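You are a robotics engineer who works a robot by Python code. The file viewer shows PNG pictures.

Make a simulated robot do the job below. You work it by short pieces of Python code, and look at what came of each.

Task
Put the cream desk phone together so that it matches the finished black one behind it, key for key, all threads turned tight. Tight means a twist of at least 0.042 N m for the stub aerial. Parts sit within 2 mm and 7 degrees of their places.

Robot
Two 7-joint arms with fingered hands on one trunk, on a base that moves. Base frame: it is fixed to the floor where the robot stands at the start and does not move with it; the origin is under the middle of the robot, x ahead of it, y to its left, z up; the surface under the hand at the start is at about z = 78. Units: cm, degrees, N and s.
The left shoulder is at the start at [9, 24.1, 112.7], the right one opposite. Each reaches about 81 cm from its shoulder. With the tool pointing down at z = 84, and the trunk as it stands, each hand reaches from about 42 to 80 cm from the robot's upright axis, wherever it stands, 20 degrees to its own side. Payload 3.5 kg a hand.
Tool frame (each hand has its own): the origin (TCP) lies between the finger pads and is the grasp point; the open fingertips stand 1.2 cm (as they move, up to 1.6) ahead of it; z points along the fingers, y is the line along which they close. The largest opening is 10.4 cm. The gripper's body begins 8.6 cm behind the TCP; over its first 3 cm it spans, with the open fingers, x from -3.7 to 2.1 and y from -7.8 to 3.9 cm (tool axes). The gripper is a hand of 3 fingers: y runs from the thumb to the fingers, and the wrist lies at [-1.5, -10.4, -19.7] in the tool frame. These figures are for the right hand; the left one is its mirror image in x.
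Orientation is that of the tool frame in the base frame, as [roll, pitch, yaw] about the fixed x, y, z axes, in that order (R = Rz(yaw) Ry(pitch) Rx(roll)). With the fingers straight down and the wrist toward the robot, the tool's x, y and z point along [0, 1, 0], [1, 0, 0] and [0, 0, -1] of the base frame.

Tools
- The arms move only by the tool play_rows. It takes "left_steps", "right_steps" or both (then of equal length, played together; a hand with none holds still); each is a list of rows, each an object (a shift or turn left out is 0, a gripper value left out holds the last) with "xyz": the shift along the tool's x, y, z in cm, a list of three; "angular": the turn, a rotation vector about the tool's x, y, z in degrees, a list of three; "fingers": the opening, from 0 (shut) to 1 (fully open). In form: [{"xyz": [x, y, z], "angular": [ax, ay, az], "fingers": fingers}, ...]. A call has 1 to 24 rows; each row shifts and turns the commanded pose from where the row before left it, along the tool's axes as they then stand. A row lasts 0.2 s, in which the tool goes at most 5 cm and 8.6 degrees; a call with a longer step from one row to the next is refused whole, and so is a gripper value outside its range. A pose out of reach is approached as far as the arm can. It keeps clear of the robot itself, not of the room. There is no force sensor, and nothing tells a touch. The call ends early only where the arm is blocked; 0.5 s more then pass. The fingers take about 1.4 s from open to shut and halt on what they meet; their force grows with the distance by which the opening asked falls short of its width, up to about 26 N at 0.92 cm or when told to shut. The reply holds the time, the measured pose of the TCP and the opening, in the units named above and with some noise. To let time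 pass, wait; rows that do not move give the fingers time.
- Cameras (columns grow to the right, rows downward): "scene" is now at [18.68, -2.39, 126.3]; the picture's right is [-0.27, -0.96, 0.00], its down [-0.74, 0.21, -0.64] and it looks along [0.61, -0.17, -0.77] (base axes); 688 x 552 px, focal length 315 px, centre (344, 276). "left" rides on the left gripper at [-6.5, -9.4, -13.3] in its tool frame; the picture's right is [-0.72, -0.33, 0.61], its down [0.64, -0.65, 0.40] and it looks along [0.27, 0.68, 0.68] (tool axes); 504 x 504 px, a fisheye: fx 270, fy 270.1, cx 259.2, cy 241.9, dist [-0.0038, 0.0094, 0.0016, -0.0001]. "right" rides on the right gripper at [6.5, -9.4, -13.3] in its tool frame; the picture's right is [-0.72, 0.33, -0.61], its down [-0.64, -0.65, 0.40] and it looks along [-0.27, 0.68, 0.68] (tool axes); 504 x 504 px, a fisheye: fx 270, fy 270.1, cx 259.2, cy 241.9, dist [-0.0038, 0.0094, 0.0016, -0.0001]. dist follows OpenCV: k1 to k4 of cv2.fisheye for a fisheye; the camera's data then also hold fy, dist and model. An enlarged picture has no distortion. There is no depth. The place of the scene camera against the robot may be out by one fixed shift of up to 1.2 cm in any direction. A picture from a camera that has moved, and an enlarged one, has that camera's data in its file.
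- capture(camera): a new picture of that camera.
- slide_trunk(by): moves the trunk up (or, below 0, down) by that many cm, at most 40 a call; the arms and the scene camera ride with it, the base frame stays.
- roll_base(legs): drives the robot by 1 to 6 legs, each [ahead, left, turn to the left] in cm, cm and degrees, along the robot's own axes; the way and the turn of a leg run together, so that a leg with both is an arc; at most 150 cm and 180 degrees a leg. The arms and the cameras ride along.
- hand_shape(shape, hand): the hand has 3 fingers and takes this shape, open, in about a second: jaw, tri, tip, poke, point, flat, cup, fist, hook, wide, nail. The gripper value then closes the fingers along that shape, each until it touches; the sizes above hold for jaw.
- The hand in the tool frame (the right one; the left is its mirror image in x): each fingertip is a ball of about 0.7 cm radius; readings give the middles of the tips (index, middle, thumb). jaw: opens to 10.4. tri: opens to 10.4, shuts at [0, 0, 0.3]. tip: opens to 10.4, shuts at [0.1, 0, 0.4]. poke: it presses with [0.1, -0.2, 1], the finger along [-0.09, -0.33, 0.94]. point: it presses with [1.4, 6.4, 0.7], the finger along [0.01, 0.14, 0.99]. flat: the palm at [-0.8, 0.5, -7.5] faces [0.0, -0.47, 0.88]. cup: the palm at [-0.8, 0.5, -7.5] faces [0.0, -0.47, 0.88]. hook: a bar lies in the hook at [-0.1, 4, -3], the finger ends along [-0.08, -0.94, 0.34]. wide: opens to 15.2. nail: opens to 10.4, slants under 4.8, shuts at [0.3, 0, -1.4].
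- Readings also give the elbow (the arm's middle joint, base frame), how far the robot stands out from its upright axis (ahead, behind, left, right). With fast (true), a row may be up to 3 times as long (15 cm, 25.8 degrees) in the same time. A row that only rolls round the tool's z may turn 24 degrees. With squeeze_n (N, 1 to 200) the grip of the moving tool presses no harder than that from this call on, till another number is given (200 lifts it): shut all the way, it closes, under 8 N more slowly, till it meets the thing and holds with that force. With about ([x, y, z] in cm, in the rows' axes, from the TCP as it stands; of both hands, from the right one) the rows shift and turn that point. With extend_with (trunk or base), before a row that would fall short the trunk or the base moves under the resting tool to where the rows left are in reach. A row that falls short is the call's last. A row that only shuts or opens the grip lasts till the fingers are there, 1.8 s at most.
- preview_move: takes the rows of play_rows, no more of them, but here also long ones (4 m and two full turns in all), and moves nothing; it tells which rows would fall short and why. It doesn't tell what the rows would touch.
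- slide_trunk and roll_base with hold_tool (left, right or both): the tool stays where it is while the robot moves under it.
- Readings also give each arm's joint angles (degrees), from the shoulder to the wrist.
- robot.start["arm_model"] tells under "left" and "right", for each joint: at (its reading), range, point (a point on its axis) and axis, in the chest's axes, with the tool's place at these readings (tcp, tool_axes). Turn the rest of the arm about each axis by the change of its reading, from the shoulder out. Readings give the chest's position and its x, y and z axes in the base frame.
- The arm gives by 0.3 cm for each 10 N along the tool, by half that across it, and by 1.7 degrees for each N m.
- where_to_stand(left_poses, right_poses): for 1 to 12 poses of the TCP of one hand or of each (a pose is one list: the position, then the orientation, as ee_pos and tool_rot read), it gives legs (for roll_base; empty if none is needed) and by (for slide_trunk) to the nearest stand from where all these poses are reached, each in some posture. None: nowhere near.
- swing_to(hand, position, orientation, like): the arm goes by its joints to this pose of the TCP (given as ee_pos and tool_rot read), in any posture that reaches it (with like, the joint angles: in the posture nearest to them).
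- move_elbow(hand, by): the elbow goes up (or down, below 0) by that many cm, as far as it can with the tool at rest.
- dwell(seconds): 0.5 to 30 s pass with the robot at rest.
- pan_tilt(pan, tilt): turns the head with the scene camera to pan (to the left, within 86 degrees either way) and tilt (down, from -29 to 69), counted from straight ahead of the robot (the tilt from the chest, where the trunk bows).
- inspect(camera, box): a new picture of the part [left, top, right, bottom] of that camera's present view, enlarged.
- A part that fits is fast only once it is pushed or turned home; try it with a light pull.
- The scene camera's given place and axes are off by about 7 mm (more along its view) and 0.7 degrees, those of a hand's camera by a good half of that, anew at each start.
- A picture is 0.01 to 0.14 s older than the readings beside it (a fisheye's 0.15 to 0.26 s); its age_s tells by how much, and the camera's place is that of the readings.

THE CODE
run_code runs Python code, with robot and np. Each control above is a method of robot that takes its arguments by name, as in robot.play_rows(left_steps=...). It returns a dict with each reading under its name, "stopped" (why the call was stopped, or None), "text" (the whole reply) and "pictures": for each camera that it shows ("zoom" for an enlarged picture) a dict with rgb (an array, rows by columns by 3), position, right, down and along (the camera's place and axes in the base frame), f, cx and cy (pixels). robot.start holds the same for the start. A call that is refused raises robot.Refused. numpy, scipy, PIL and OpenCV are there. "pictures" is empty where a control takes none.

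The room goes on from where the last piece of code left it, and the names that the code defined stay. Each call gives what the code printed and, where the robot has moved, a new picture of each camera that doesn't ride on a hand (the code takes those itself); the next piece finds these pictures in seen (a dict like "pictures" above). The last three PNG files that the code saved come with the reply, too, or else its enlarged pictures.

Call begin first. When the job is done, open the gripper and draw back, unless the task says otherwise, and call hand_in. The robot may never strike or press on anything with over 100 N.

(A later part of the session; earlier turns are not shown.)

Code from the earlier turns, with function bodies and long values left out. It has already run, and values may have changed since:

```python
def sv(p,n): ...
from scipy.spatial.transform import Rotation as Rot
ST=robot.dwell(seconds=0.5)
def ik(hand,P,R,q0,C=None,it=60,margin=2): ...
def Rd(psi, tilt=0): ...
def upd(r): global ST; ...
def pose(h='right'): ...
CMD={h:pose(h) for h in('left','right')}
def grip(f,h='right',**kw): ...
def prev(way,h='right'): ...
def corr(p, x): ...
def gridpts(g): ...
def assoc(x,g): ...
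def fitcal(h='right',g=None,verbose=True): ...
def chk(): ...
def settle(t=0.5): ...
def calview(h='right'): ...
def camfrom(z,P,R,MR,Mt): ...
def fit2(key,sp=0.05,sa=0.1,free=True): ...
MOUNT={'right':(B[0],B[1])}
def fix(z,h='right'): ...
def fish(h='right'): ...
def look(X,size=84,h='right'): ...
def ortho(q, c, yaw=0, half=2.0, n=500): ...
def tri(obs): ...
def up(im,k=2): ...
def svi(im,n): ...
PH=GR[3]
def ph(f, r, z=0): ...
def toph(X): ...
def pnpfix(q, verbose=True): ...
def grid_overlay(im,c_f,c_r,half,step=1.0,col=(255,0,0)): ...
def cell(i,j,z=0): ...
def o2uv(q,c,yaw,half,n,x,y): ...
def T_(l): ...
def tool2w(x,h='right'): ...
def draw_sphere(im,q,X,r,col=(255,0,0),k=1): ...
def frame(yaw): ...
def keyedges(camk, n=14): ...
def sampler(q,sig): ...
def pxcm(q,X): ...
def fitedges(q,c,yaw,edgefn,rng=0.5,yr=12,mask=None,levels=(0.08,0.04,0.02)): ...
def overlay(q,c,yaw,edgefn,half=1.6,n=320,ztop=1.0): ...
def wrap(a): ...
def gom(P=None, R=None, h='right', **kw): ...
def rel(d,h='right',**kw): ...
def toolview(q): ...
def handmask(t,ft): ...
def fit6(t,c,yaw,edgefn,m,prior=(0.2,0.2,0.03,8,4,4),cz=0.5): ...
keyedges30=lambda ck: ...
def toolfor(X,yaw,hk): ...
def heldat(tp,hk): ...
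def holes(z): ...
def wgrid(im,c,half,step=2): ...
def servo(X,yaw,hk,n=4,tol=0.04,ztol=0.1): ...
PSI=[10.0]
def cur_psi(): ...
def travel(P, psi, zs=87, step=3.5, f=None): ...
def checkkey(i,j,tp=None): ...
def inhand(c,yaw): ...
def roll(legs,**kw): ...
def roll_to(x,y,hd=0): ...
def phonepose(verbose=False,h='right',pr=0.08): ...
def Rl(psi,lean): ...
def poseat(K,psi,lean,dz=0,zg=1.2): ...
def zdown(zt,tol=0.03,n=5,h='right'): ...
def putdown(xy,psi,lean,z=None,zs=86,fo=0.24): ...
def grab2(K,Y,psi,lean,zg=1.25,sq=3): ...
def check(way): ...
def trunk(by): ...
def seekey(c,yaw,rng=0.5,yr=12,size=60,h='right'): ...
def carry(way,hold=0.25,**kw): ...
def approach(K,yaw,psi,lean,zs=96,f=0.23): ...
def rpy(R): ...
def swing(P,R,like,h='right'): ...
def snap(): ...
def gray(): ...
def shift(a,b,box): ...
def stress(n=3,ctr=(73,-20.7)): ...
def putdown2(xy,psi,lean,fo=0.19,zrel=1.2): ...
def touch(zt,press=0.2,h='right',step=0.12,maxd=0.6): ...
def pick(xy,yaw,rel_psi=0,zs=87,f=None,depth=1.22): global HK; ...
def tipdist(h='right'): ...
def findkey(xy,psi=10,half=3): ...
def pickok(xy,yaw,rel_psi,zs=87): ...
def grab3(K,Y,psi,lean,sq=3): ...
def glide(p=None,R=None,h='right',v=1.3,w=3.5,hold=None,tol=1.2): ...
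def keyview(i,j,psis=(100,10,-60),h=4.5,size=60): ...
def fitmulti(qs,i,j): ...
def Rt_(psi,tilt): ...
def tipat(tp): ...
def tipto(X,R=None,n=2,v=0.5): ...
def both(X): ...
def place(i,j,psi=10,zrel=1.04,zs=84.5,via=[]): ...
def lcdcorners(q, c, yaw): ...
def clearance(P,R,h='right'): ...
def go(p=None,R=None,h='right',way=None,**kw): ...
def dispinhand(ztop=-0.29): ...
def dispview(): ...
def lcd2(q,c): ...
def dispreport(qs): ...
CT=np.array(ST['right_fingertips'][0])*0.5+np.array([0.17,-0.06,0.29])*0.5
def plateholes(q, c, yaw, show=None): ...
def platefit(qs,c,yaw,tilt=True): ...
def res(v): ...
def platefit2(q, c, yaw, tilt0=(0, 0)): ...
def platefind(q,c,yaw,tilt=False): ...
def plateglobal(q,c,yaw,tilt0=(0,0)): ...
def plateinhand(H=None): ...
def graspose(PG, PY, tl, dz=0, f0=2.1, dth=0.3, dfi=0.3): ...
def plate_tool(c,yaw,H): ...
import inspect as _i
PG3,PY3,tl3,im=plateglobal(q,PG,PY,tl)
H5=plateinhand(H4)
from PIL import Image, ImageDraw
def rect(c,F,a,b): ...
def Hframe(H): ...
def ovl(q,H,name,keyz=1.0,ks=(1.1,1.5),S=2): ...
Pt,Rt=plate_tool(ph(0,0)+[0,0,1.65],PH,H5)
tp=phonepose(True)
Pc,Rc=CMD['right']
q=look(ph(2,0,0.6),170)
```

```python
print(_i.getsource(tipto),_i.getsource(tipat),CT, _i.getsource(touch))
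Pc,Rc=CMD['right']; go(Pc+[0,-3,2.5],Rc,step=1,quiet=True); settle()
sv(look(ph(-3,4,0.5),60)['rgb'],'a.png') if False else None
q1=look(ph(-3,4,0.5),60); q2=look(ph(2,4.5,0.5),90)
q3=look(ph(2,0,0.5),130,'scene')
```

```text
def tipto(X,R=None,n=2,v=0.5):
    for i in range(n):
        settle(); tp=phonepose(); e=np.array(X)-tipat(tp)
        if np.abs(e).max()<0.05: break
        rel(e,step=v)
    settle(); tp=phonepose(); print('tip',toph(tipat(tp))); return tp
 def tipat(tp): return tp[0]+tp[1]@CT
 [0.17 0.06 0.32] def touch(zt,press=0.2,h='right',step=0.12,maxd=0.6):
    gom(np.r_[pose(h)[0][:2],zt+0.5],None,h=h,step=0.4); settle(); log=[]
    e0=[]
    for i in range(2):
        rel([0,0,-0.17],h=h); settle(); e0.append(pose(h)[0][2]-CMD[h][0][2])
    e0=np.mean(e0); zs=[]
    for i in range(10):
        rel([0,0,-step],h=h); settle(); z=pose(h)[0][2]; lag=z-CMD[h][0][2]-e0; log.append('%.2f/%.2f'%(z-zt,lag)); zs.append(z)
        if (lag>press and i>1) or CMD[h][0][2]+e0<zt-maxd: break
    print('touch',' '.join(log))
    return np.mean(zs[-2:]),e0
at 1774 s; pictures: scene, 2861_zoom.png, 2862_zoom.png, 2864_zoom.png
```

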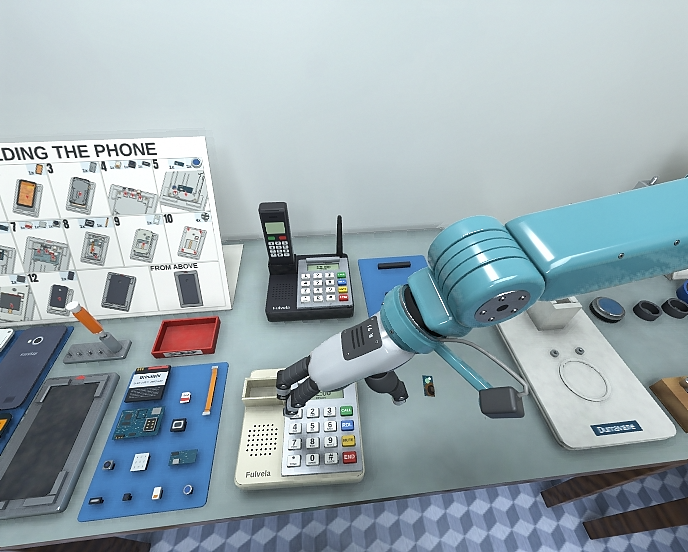

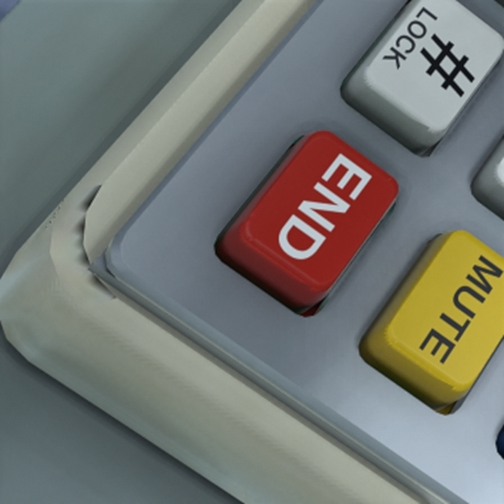

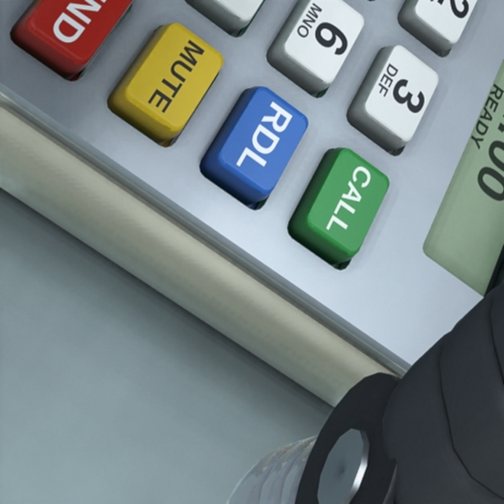

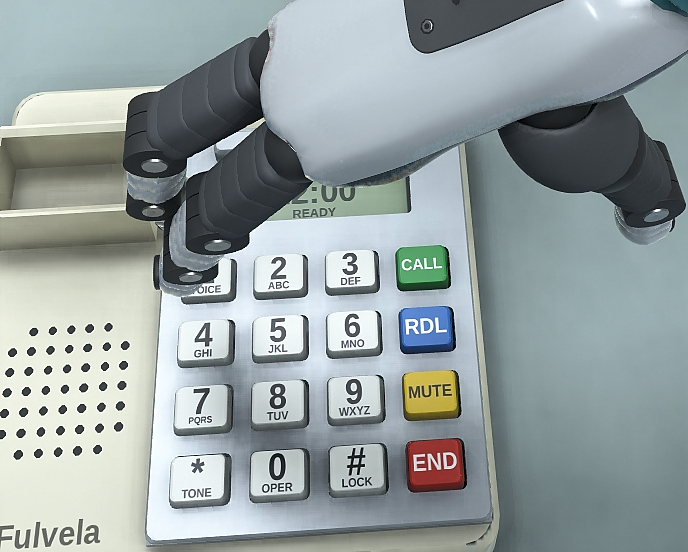

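```python
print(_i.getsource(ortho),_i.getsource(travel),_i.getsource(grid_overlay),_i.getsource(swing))
REFP=CMD['right']; tp=phonepose(True); qb=camfrom(look(ph(0,1,0.5),130),*tp,*MOUNT['right'])
print(cur_psi(),PSI,pose())
```

```text
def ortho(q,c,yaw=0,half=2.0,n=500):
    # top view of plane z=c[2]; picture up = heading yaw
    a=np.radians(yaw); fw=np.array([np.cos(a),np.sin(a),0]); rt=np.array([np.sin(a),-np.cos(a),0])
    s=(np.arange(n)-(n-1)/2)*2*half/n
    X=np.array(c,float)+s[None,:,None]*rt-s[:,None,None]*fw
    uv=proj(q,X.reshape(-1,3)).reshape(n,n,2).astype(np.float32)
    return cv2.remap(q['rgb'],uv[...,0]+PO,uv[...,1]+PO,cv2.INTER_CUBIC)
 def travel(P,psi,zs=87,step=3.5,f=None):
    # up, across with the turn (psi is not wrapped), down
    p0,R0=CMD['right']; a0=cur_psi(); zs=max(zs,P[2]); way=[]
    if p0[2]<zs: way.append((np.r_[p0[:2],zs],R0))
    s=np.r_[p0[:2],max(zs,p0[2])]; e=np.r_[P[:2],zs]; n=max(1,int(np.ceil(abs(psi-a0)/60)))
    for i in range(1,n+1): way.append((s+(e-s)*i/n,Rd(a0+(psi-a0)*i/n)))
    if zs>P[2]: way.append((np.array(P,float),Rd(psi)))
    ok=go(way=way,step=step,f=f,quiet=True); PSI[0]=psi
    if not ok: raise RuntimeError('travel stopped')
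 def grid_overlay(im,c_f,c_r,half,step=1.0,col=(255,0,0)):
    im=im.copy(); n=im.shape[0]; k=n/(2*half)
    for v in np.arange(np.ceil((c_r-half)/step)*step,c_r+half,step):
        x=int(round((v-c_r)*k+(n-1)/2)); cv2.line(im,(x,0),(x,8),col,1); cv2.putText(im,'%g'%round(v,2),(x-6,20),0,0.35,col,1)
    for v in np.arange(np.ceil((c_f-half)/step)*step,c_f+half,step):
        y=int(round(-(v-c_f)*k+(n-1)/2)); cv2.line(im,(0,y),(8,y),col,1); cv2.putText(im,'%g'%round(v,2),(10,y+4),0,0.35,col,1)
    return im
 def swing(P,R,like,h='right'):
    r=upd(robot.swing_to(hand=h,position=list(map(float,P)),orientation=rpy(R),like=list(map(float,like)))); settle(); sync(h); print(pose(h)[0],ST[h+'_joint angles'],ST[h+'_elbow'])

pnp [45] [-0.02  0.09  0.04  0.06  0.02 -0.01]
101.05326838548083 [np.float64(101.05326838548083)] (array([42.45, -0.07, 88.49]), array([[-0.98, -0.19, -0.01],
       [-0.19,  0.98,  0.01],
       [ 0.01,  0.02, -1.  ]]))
at 1774 s; pictures: 2866_zoom.png, 2867_zoom.png, 2868_zoom.png
```

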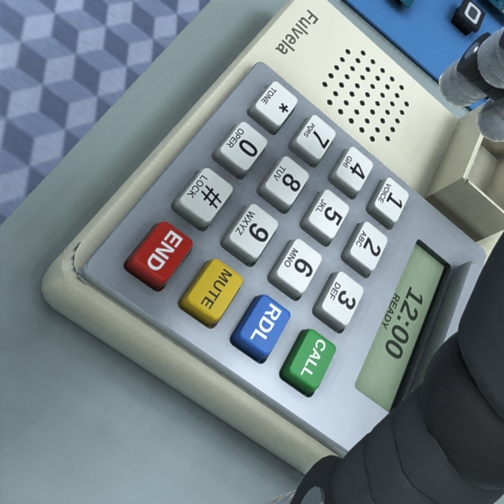

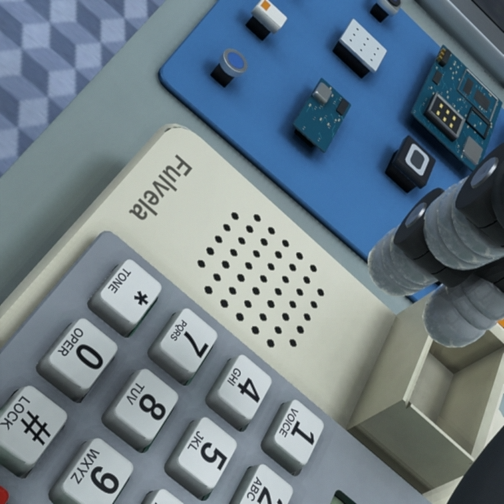

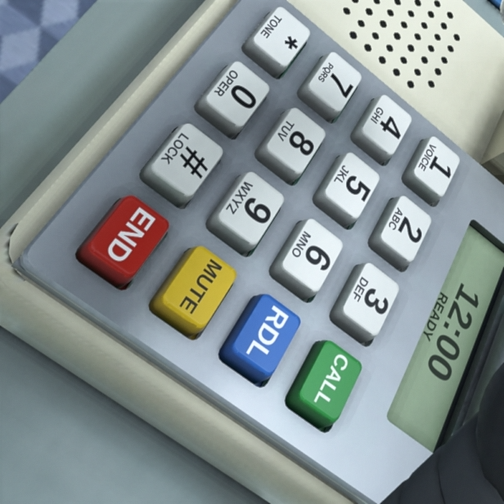

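```python
glide(ph(-2,0,9),Rd(100),v=2.5)
upd(robot.hand_shape(shape='jaw',hand='right')); grip(1.0,squeeze_n=200); upd(robot.dwell(seconds=1.5))
way=[(ph(-1,0,8),Rd(55)),(ph(1,0,7),Rt_(10,-20))]
check(way); go(way=way,quiet=True); cur_psi()
upd(robot.hand_shape(shape='poke',hand='right')); settle(); print(ST['right_fingertips'],ST['right_joint angles'])
tp=phonepose(True); qb2=camfrom(look(ph(2,0,0.5),170),*tp,*MOUNT['right'])
im=ortho(qb2,ph(2,0,0.55),PH,7.5,900); im=grid_overlay(im,2,0,7.5); Image.fromarray(im).save('a.png')
```

```text
gap 10.39 [[0.6, 5.94, 0.28], [-1.14, 5.95, 0.41], [0.02, -5.91, 0.19]]
Traceback (most recent call last):
  File "code141", line 4, in <module>
    check(way); go(way=way,quiet=True); cur_psi()
    ~~~~~^^^^^
  File "code61", line 3, in check
    if 'every row' not in t: raise RuntimeError(t)
                             ^^^^^^^^^^^^^^^^^^^^^
RuntimeError: right hand would fall short: row 1, 2 (row 1: joint 4 at its end (1 is at the shoulder); short by 0.8 cm and 29.0 degrees; the last pose is in reach with the trunk moved by 20.0 cm; with extend_with the robot looks for a place from which the rows are in reach)
right fingertips at the last pose, as now bent (base frame): [[47.0, 4.6, 89.9], [47.3, 2.9, 89.8], [36.1, 2.0, 86.0]]
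at 1778 s; pictures: scene
```

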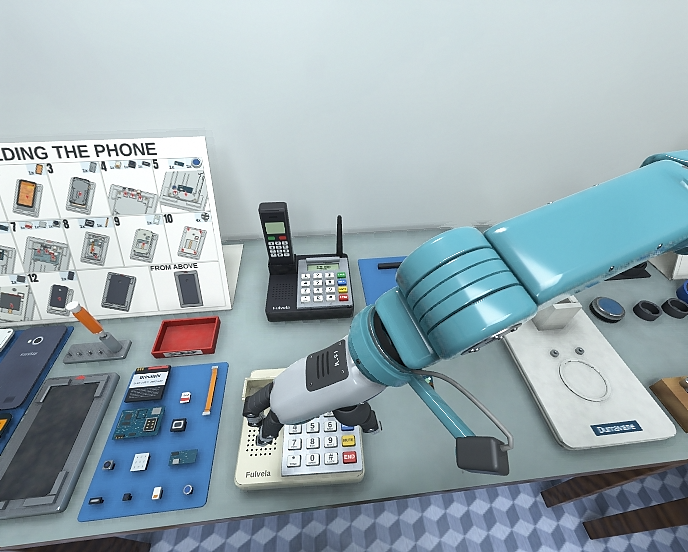

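```python
RP=Rt_(100,-20)
way=[(ph(3,0,6),RP)]
check(way); go(way=way,quiet=True); cur_psi()
upd(robot.hand_shape(shape='poke',hand='right')); settle(); print(ST['right_fingertips'],ST['right_joint angles'])
tp=phonepose(True); qb2=camfrom(look(ph(2,0,0.5),200),*tp,*MOUNT['right'])
im=ortho(qb2,ph(2,0,0.55),PH,7.5,900); im=grid_overlay(im,2,0,7.5); Image.fromarray(im).save('a.png')
im=ortho(qb,ph(2,0,0.55),PH,7.5,900); im=grid_overlay(im,2,0,7.5); Image.fromarray(im).save('b.png')
```

```text
[[0.22, -0.06, 0.33], [-0.84, -0.42, -4.77], [0.69, -0.32, -4.12]] [96.8, 52.9, -104.5, 132.9, 71.2, -22.1, 4.2]
pnp [45] [-0.08  0.01 -0.02  0.03 -0.01  0.06]
at 1781 s; pictures: scene, a.png, b.png
```

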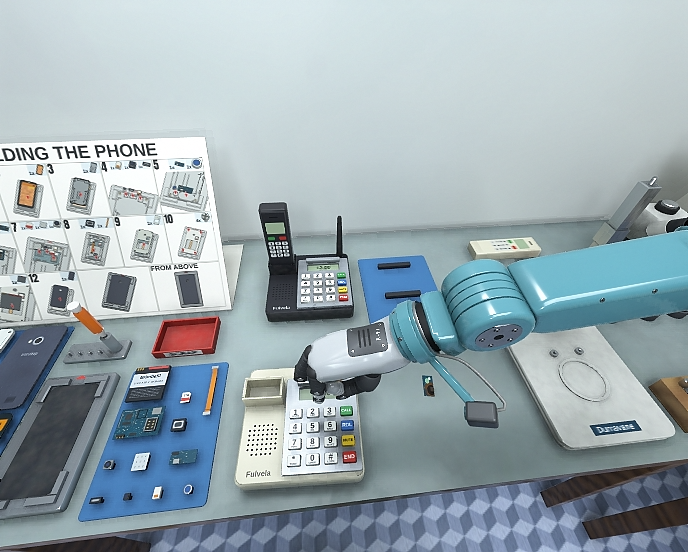

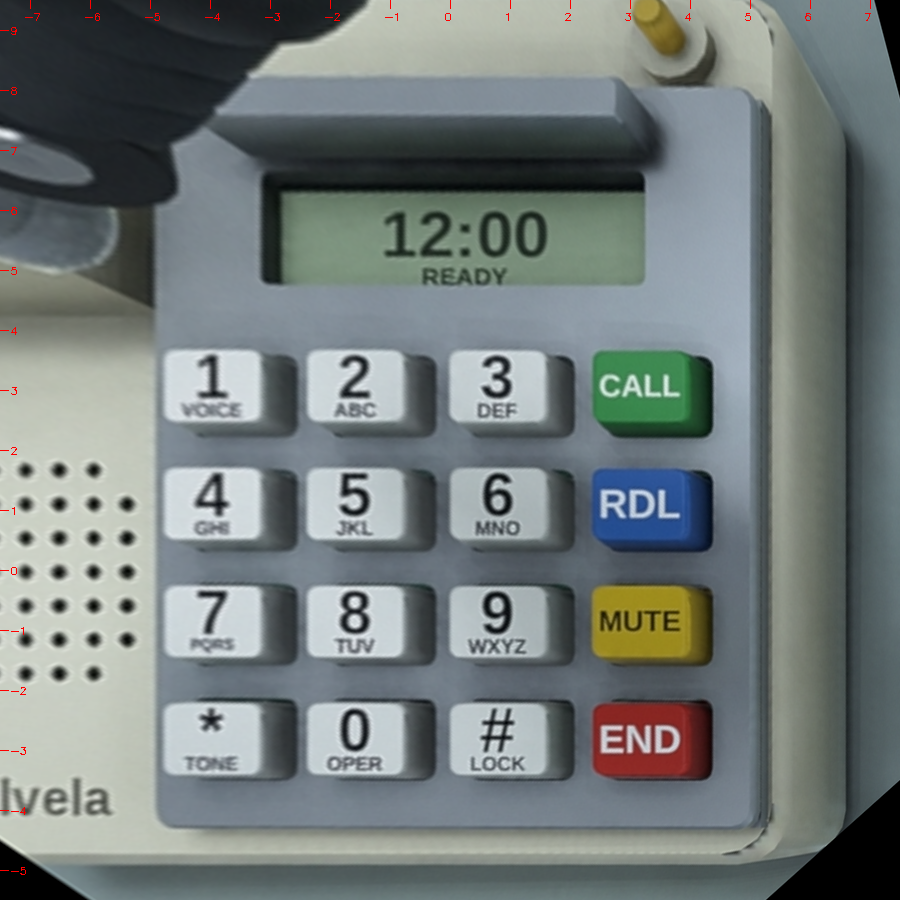

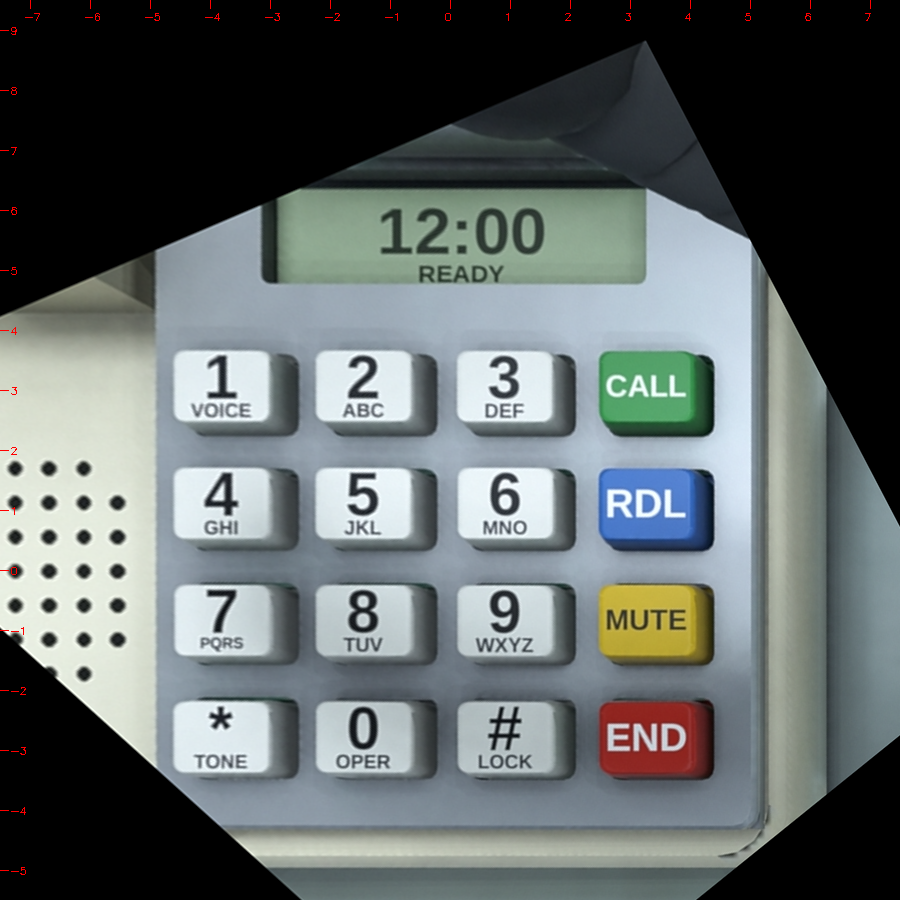

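```python
def press(f,r,ztop,over=0.6,pic=None):
    X=ph(f,r,ztop+0.72+0.5)
    P=X-RP@CT; gom(np.r_[P[:2],pose()[0][2]],RP,step=1.5); gom(P+[0,0,0.4],RP,step=0.6)
    tp=tipto(X); z0=toph(tipat(tp))[2]; c0=CMD['right'][0][2]; log=[]
    while z0+CMD['right'][0][2]-c0>ztop+0.72-over:
        rel([0,0,-0.16],step=0.08); settle(0.4); tp=phonepose(); t=tp[0]+tp[1]@np.array(ST['right_fingertips'][0]); log.append('%.2f>%.2f'%(z0+CMD['right'][0][2]-c0-0.72,toph(tipat(tp))[2]-0.72))
    print('press',f,r,' '.join(log),toph(tipat(tp)),ST['right_fingertips'][0])
    if pic: Image.fromarray(look(ph(f,r,ztop),110)['rgb']).save(pic)
    rel([0,0,over+0.5],step=0.3); rel([0,0,1.6],step=0.8)
press(4.25,0,0.55,0.6,'a.png')
```

```text
tip [4.2  0.   1.76]
Traceback (most recent call last):
  File "code143", line 10, in <module>
    press(4.25,0,0.55,0.6,'a.png')
    ~~~~~^^^^^^^^^^^^^^^^^^^^^^^^^
  File "code143", line 6, in press
    rel([0,0,-0.16],step=0.08); settle(0.4); tp=phonepose(); t=tp[0]+tp[1]@np.array(ST['right_fingertips'][0]); log.append('%.2f>%.2f'%(z0+CMD['right'][0][2]-c0-0.72,toph(tipat(tp))[2]-0.72))
                                ~~~~~~^^^^^
  File "code14", line 1, in settle
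    def settle(t=0.5): upd(robot.dwell(seconds=t))
                           ~~~~~~~~~~~^^^^^^^^^^^
Refused: 0.4 is not a number from 0.5 to 30
at 1787 s; pictures: scene, 2891_zoom.png, 2894_zoom.png, 2895_zoom.png
```

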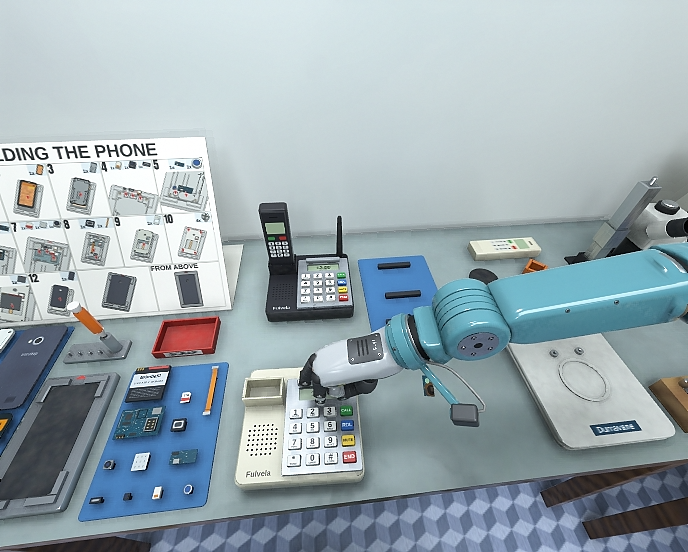

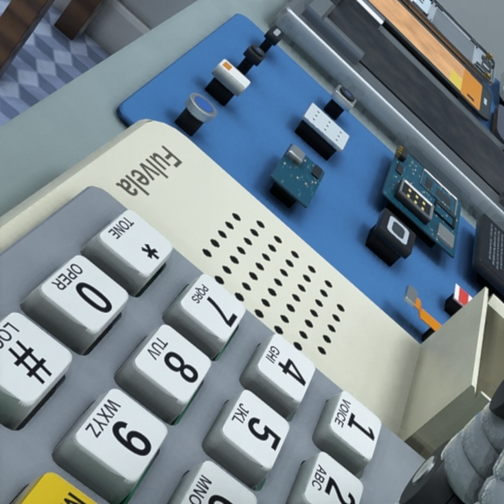

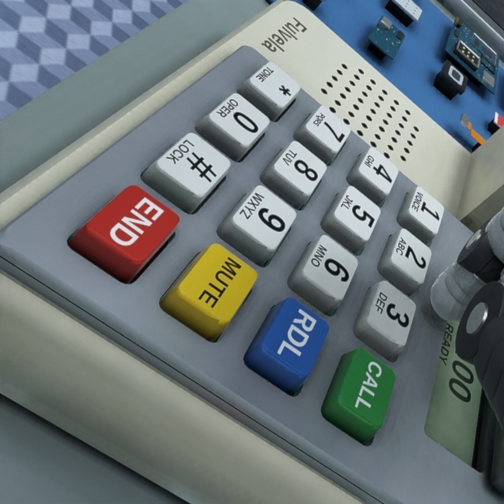

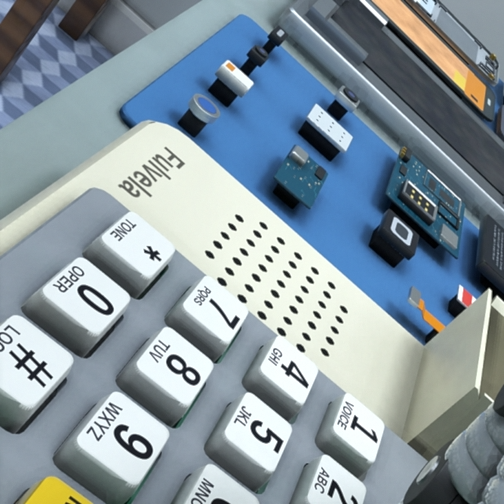

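```python
def pview():
    tp=phonepose(); q=camfrom(look(ph(0.5,2,0.5),190),*tp,*MOUNT['right'])
    return grid_overlay(ortho(q,ph(1.5,1,0.55),PH,6.5,700),1.5,1,6.5)
def press(f,r,ztop,over=0.6,pic=None):
    X=ph(f,r,ztop+0.72+0.5)
    P=X-RP@CT; gom(np.r_[P[:2],pose()[0][2]],RP,step=1.5); gom(P+[0,0,0.1],RP,step=0.6)
    tp=tipto(X); z0=toph(tipat(tp))[2]; c0=CMD['right'][0][2]; log=[]
    if pic: A=pview()
    while z0+CMD['right'][0][2]-c0>ztop+0.72-over:
        rel([0,0,-0.16],step=0.08); settle(); tp=phonepose(); log.append('%.2f>%.2f'%(z0+CMD['right'][0][2]-c0-0.72,toph(tipat(tp))[2]-0.72))
    print('press',f,r,' '.join(log),toph(tipat(tp)),ST['right_fingertips'][0])
    rel([0,0,over+0.5],step=0.3)
    if pic: settle(); Image.fromarray(np.hstack([A,pview()])).save(pic)
    rel([0,0,1.6],step=0.8)
press(4.25,0,0.55,0.65,'a.png')
```

```text
tip [ 4.23 -0.01  1.65]
press 4.25 0 0.77>0.83 0.61>0.64 0.45>0.44 0.29>0.45 0.13>0.43 -0.03>0.42 -0.19>0.40 [ 4.24 -0.05  1.12] [0.24, 0.13, 0.25]
at 1801 s; pictures: scene, a.png
```

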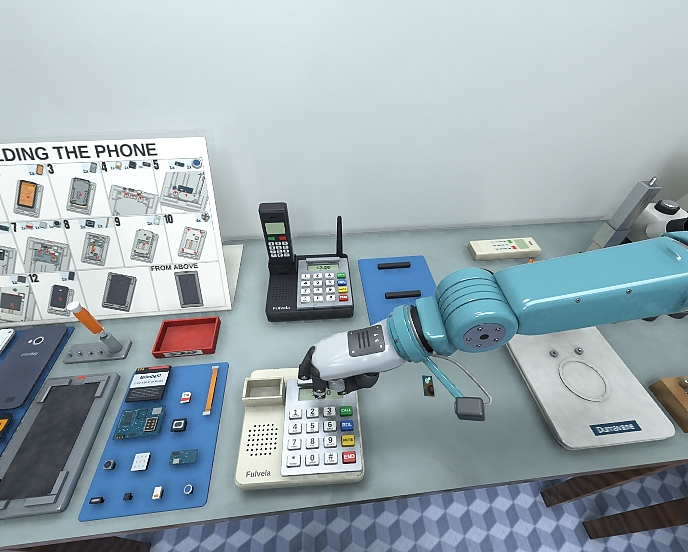

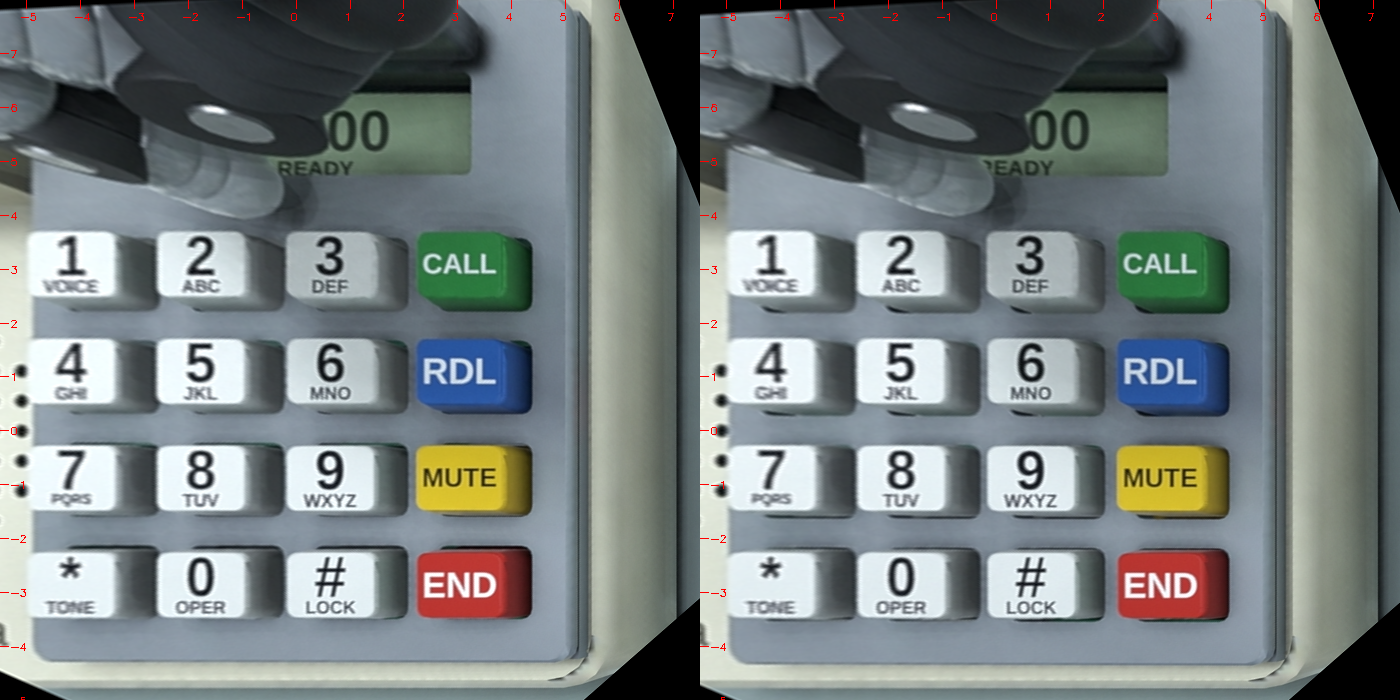

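```python
press(-4.08,0,0.5,0.55,'a.png')
press(5.7,4.1,0.5,0.55,None)
press(7.3,0,1.3,0.7,'b.png')
```

```text
NO MARKS
NO MARKS
NO MARKS
tip [-4.01  0.14  1.72]
NO MARKS
NO MARKS
NO MARKS
NO MARKS
NO MARKS
NO MARKS
NO MARKS
NO MARKS
press -4.08 0 0.84>0.82 0.68>0.70 0.52>0.41 0.36>0.40 0.20>0.39 0.04>0.38 -0.12>0.38 [-4.03  0.1   1.1 ] [0.22, 0.13, 0.26]
NO MARKS
tip [5.73 4.1  1.75]
press 5.7 4.1 0.87>0.89 0.71>0.70 0.55>0.59 0.39>0.45 0.23>0.39 0.07>0.47 -0.09>0.42 [5.77 4.09 1.14] [0.19, 0.19, 0.42]
marks disagree [-0.19  0.65  0.  ] [-0.07  0.09  0.01]
tip [ 7.28 -0.03  2.55]
press 7.3 0 1.67>1.65 1.51>1.45 1.35>1.33 1.19>1.28 1.03>1.35 0.87>1.33 0.71>1.35 0.55>1.36 [ 7.34 -0.27  2.08] [0.29, -0.4, 0.08]
at 1849 s; pictures: scene, a.png, b.png
```

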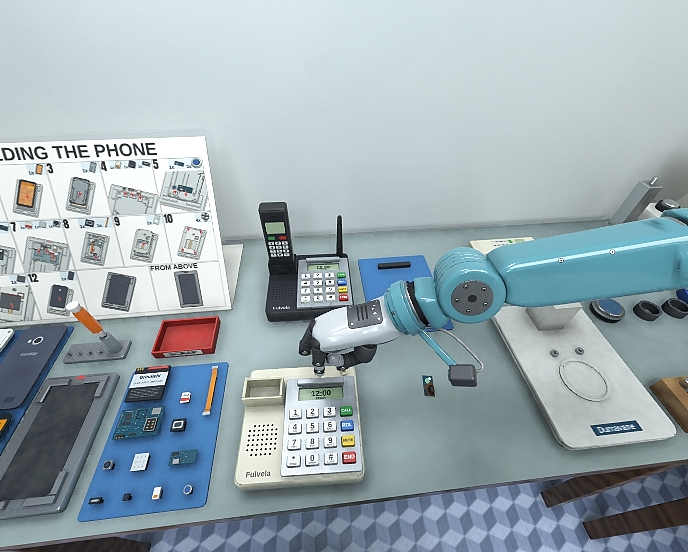

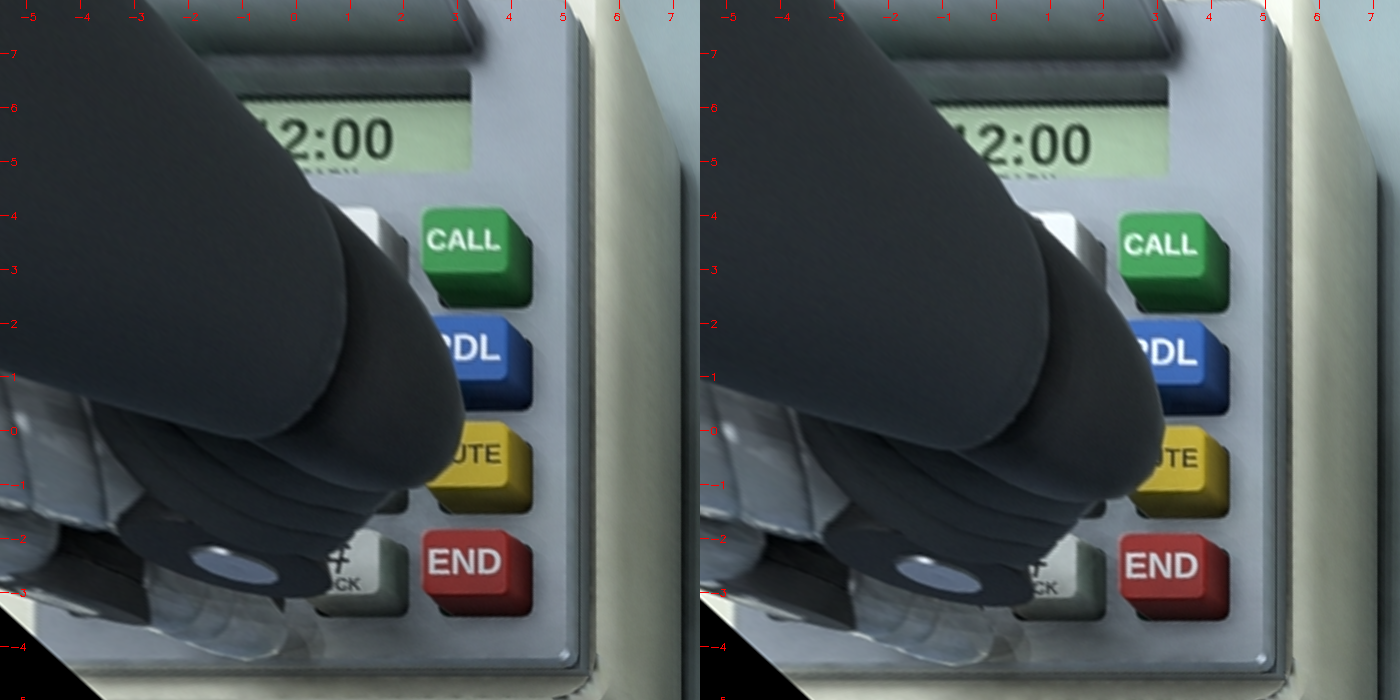

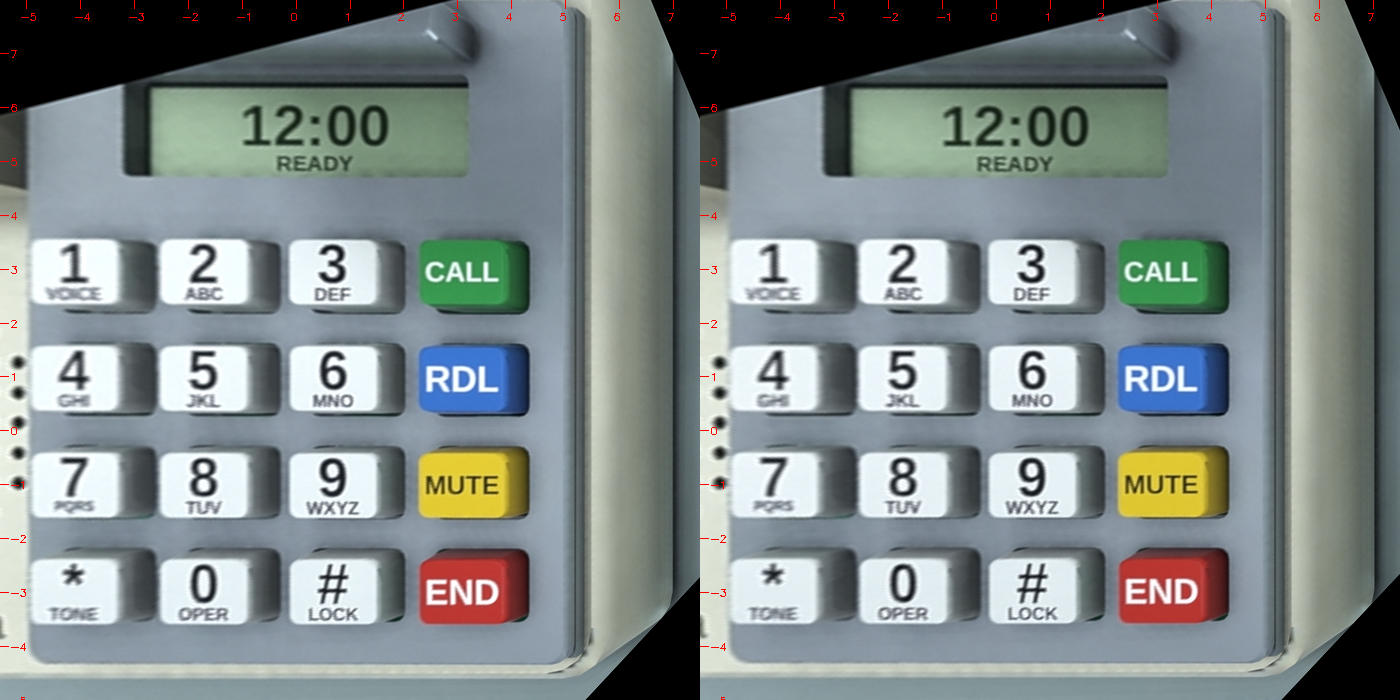

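```python
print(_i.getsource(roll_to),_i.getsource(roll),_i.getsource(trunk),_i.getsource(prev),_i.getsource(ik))
glide(np.array([50,-5,96.]),Rd(95),v=3)
upd(robot.hand_shape(shape='jaw',hand='right')); grip(1.0); settle(1.0)
roll_to(-8,19,0); cur_psi(); print(pose(),ST['robot x, y, heading'],ST['right_joint angles'],ST['trunk travel left (down, up)'])
```

```text
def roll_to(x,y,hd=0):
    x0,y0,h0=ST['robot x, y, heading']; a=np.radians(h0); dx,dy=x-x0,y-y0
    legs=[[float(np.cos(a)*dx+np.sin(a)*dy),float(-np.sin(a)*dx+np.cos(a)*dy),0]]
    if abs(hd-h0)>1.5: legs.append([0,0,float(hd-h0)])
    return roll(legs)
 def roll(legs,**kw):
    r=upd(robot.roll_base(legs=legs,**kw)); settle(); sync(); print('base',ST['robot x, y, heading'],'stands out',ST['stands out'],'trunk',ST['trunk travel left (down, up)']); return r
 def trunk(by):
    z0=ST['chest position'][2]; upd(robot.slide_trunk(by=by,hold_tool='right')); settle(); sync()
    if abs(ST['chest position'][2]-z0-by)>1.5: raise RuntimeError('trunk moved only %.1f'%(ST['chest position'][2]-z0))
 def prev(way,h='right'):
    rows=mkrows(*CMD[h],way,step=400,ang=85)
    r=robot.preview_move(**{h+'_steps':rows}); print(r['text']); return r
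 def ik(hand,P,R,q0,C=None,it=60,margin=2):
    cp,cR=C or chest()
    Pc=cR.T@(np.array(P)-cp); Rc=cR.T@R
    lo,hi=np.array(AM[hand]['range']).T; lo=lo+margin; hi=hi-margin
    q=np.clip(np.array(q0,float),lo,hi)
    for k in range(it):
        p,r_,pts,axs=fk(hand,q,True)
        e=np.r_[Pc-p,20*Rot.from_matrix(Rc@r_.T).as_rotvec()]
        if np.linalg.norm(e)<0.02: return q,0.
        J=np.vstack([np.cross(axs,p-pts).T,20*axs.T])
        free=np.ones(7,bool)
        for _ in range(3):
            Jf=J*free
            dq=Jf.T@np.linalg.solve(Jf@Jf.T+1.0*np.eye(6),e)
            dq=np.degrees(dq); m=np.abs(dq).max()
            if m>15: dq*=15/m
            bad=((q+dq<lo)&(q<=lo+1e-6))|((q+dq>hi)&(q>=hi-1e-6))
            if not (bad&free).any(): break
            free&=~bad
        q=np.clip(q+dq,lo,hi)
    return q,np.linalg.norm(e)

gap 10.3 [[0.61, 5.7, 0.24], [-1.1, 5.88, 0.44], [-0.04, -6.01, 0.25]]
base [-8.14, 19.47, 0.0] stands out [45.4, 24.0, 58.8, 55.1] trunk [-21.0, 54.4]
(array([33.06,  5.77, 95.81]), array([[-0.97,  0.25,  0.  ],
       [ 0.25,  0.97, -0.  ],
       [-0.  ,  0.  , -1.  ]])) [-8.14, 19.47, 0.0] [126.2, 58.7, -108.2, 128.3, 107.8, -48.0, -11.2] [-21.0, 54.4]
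at 1858 s; pictures: scene
```

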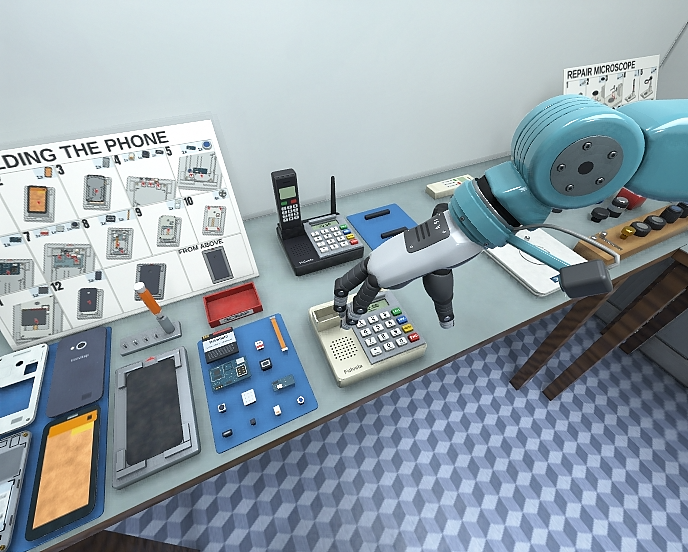

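```python
way=[(ph(4,2,10),Rd(45)),(ph(7,2,7),Rd(10))]
check(way); go(way=way,quiet=True); cur_psi(); settle()
tp=phonepose(True); print(ST['right_joint angles'])
SP=ph(9.12,3.52,5.5)
print('--- roll cw'); prev([(SP,Rd(10))]+[(SP,Rd(p)) for p in (-20,-40,-60,-70,-80,-90,-100,-120)])
print('--- roll ccw'); prev([(SP,Rd(10))]+[(SP,Rd(p)) for p in (40,60,80,90,100,110,120,140)])
for p in (-40,-20,0,20):
    print('--- aerial',p); prev([(np.array([64.1,-15,92.]),Rd(p)),(np.array([64.1,-15,83.]),Rd(p))])
q=camfrom(look(ph(9.12,3.52,0.5),60),*tp,*MOUNT['right']); Image.fromarray(q['rgb']).save('a.png')
q=camfrom(look(ph(5,0,0.5),200),*tp,*MOUNT['right']); Image.fromarray(q['rgb']).save('b.png')
```

```text
pnp [45] [-0.01 -0.12 -0.01  0.02  0.04  0.  ]
[116.6, 45.1, -115.2, 113.7, 56.5, -55.8, 72.8]
--- roll cw
every row is in reach
right fingertips at the last pose, as now bent (base frame): [[47.9, -4.2, 86.3], [46.3, -3.5, 86.2], [53.2, 6.2, 86.4]]
--- roll ccw
every row is in reach
right fingertips at the last pose, as now bent (base frame): [[45.4, 4.3, 86.3], [46.4, 5.7, 86.2], [54.8, -2.8, 86.4]]
--- aerial -40
every row is in reach
right fingertips at the last pose, as now bent (base frame): [[68.9, -18.1, 82.8], [67.9, -19.6, 82.7], [59.5, -11.1, 82.9]]
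--- aerial -20
every row is in reach
right fingertips at the last pose, as now bent (base frame): [[69.7, -16.3, 82.8], [69.3, -18.0, 82.7], [58.5, -12.9, 82.9]]
--- aerial 0
every row is in reach
right fingertips at the last pose, as now bent (base frame): [[69.8, -14.3, 82.8], [70.0, -16.0, 82.7], [58.1, -14.9, 82.9]]
--- aerial 20
every row is in reach
right fingertips at the last pose, as now bent (base frame): [[69.3, -12.4, 82.8], [70.0, -14.0, 82.7], [58.5, -17.0, 82.9]]
at 1861 s; pictures: scene, a.png, b.png
```

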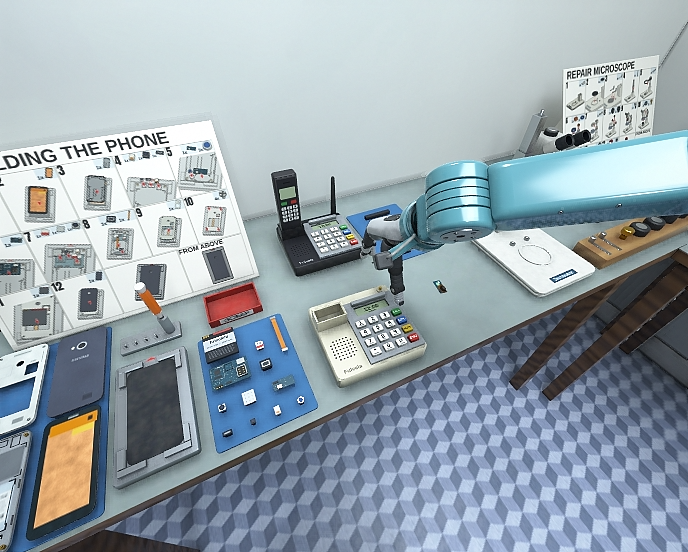

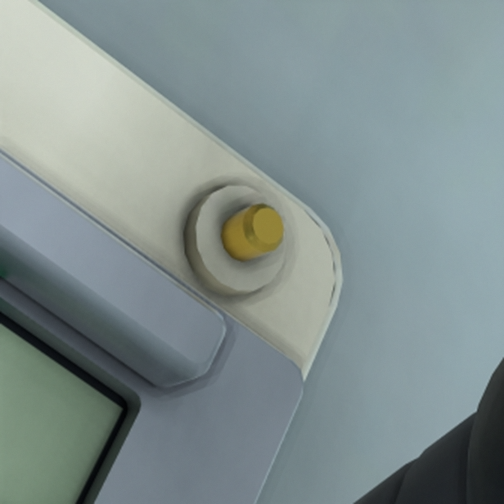

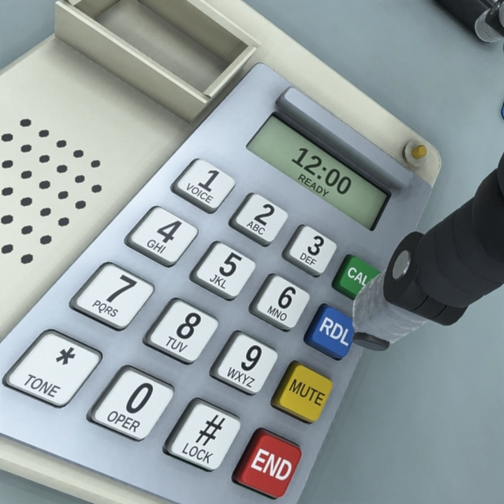

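```python
upd(robot.hand_shape(shape='nail',hand='right')); settle()
grip(0.2); settle(); A=look(tool2w([0.3,0,-1]),90)
grip(0.06); settle(); B=look(tool2w([0.3,0,-1]),90)
grip(0.2)
Image.fromarray(np.hstack([A['rgb'],B['rgb']])).save('a.png')
C=look(tool2w([0.3,0,-1]),60,'scene'); Image.fromarray(C['rgb']).save('b.png')
```

```text
gap 2.12 [[0.32, 1.78, -1.39], [-0.86, -0.34, -4.77], [0.19, -1.92, -1.54]]
gap 0.69 [[0.38, 1.11, -1.29], [-0.86, -0.34, -4.77], [0.32, -1.09, -1.49]]
gap 1.95 [[0.36, 1.75, -1.32], [-0.86, -0.34, -4.77], [0.36, -1.83, -1.44]]
at 1868 s; pictures: scene, a.png, b.png
```

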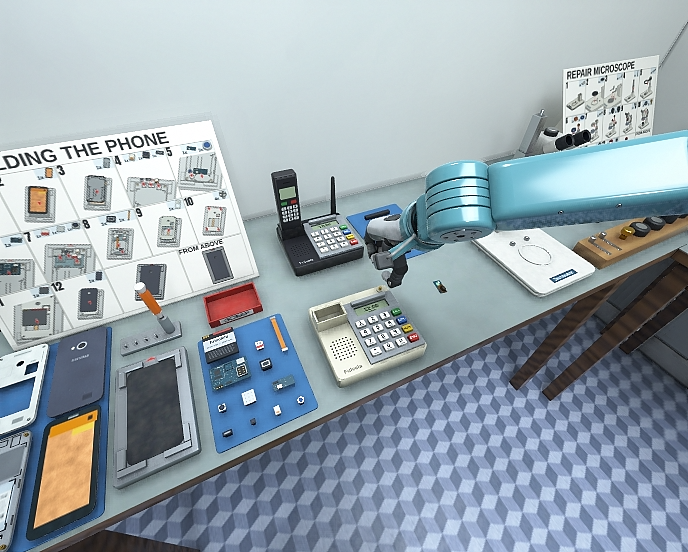

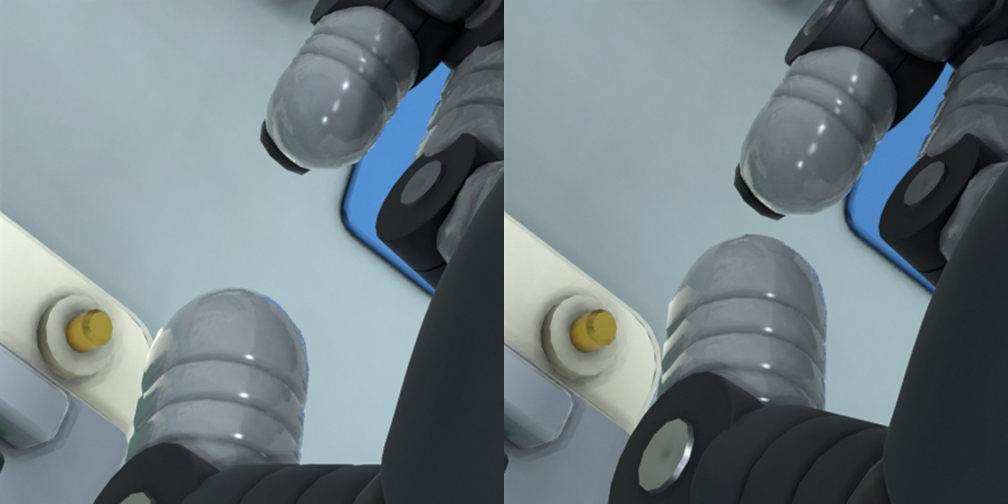

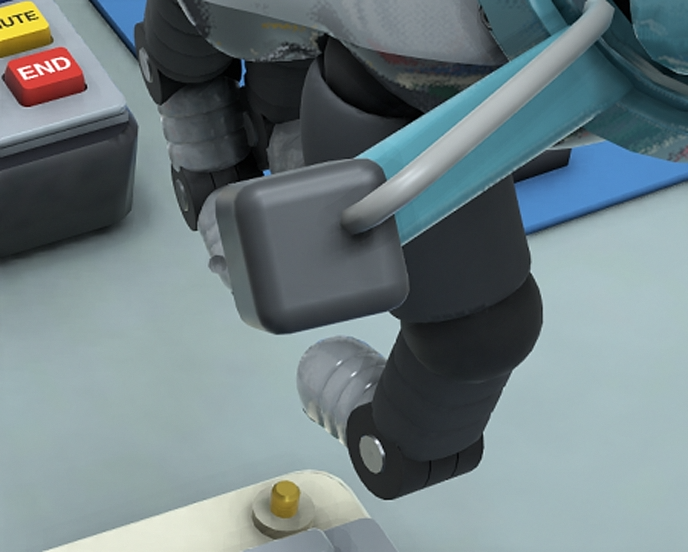

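```python
upd(robot.hand_shape(shape='tip',hand='right')); settle(); grip(0.17); settle()
RT=Rd(PH)
def tcp_for(X,R,c): return np.array(X)-R@np.array(c)
P=tcp_for(ph(7.3,0.5,1.27),RT,[0.1,0,0.34])
gom(P+[0,0,1.2],RT,step=1.0); 
for dz in (0.6,0):
    settle(); tp=phonepose(); rel(P+[0,0,dz]-tp[0],step=0.25)
settle(); tp=phonepose(); print(tp[0]-P)
def pv2():
    tp=phonepose(); q=camfrom(look(ph(4,-2,0.5),170),*tp,*MOUNT['right']); print('tool by phone marks - by readings',tp[0]-pose()[0])
    return grid_overlay(ortho(q,ph(4,-2,0.55),PH,5.5,600),4,-2,5.5),q['rgb']
grip(0,squeeze_n=4); settle(); A,A0=pv2()
rel([0,0,0.35],step=0.18); B0=look(ph(4,-2,0.5),170)['rgb']; print(ST['right_finger_gap'],ST['right_fingertips']); settle(); B,B1=pv2(); print(ST['right_finger_gap'],ST['right_fingertips'])
grip(0.2); rel([0,0,3],step=0.6)
Image.fromarray(np.hstack([A,B])).save('a.png'); Image.fromarray(np.hstack([A0,B0,B1])).save('b.png')
```

```text
gap 1.74 [[0.08, 1.22, 0.34], [-0.86, -0.34, -4.78], [0.04, -1.5, 0.23]]
[ 0.04 -0.06 -0.01]
gap 0.52 [[0.09, 0.81, 0.39], [-0.83, -0.41, -5.27], [-0.01, -1.14, 0.32]]
tool by phone marks - by readings [-0.16 -0.09 -0.02]
0.44 [[0.09, 0.81, 0.39], [-0.85, -0.43, -5.45], [-0.01, -1.14, 0.32]]
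tool by phone marks - by readings [-0.03  0.01 -0.04]
0.43 [[0.09, 0.81, 0.39], [-0.85, -0.43, -5.45], [-0.01, -1.14, 0.32]]
gap 1.81 [[-0.01, 1.72, 0.4], [-0.84, -0.4, -4.82], [-0.04, -1.87, 0.35]]
at 1883 s; pictures: scene, a.png, b.png
```

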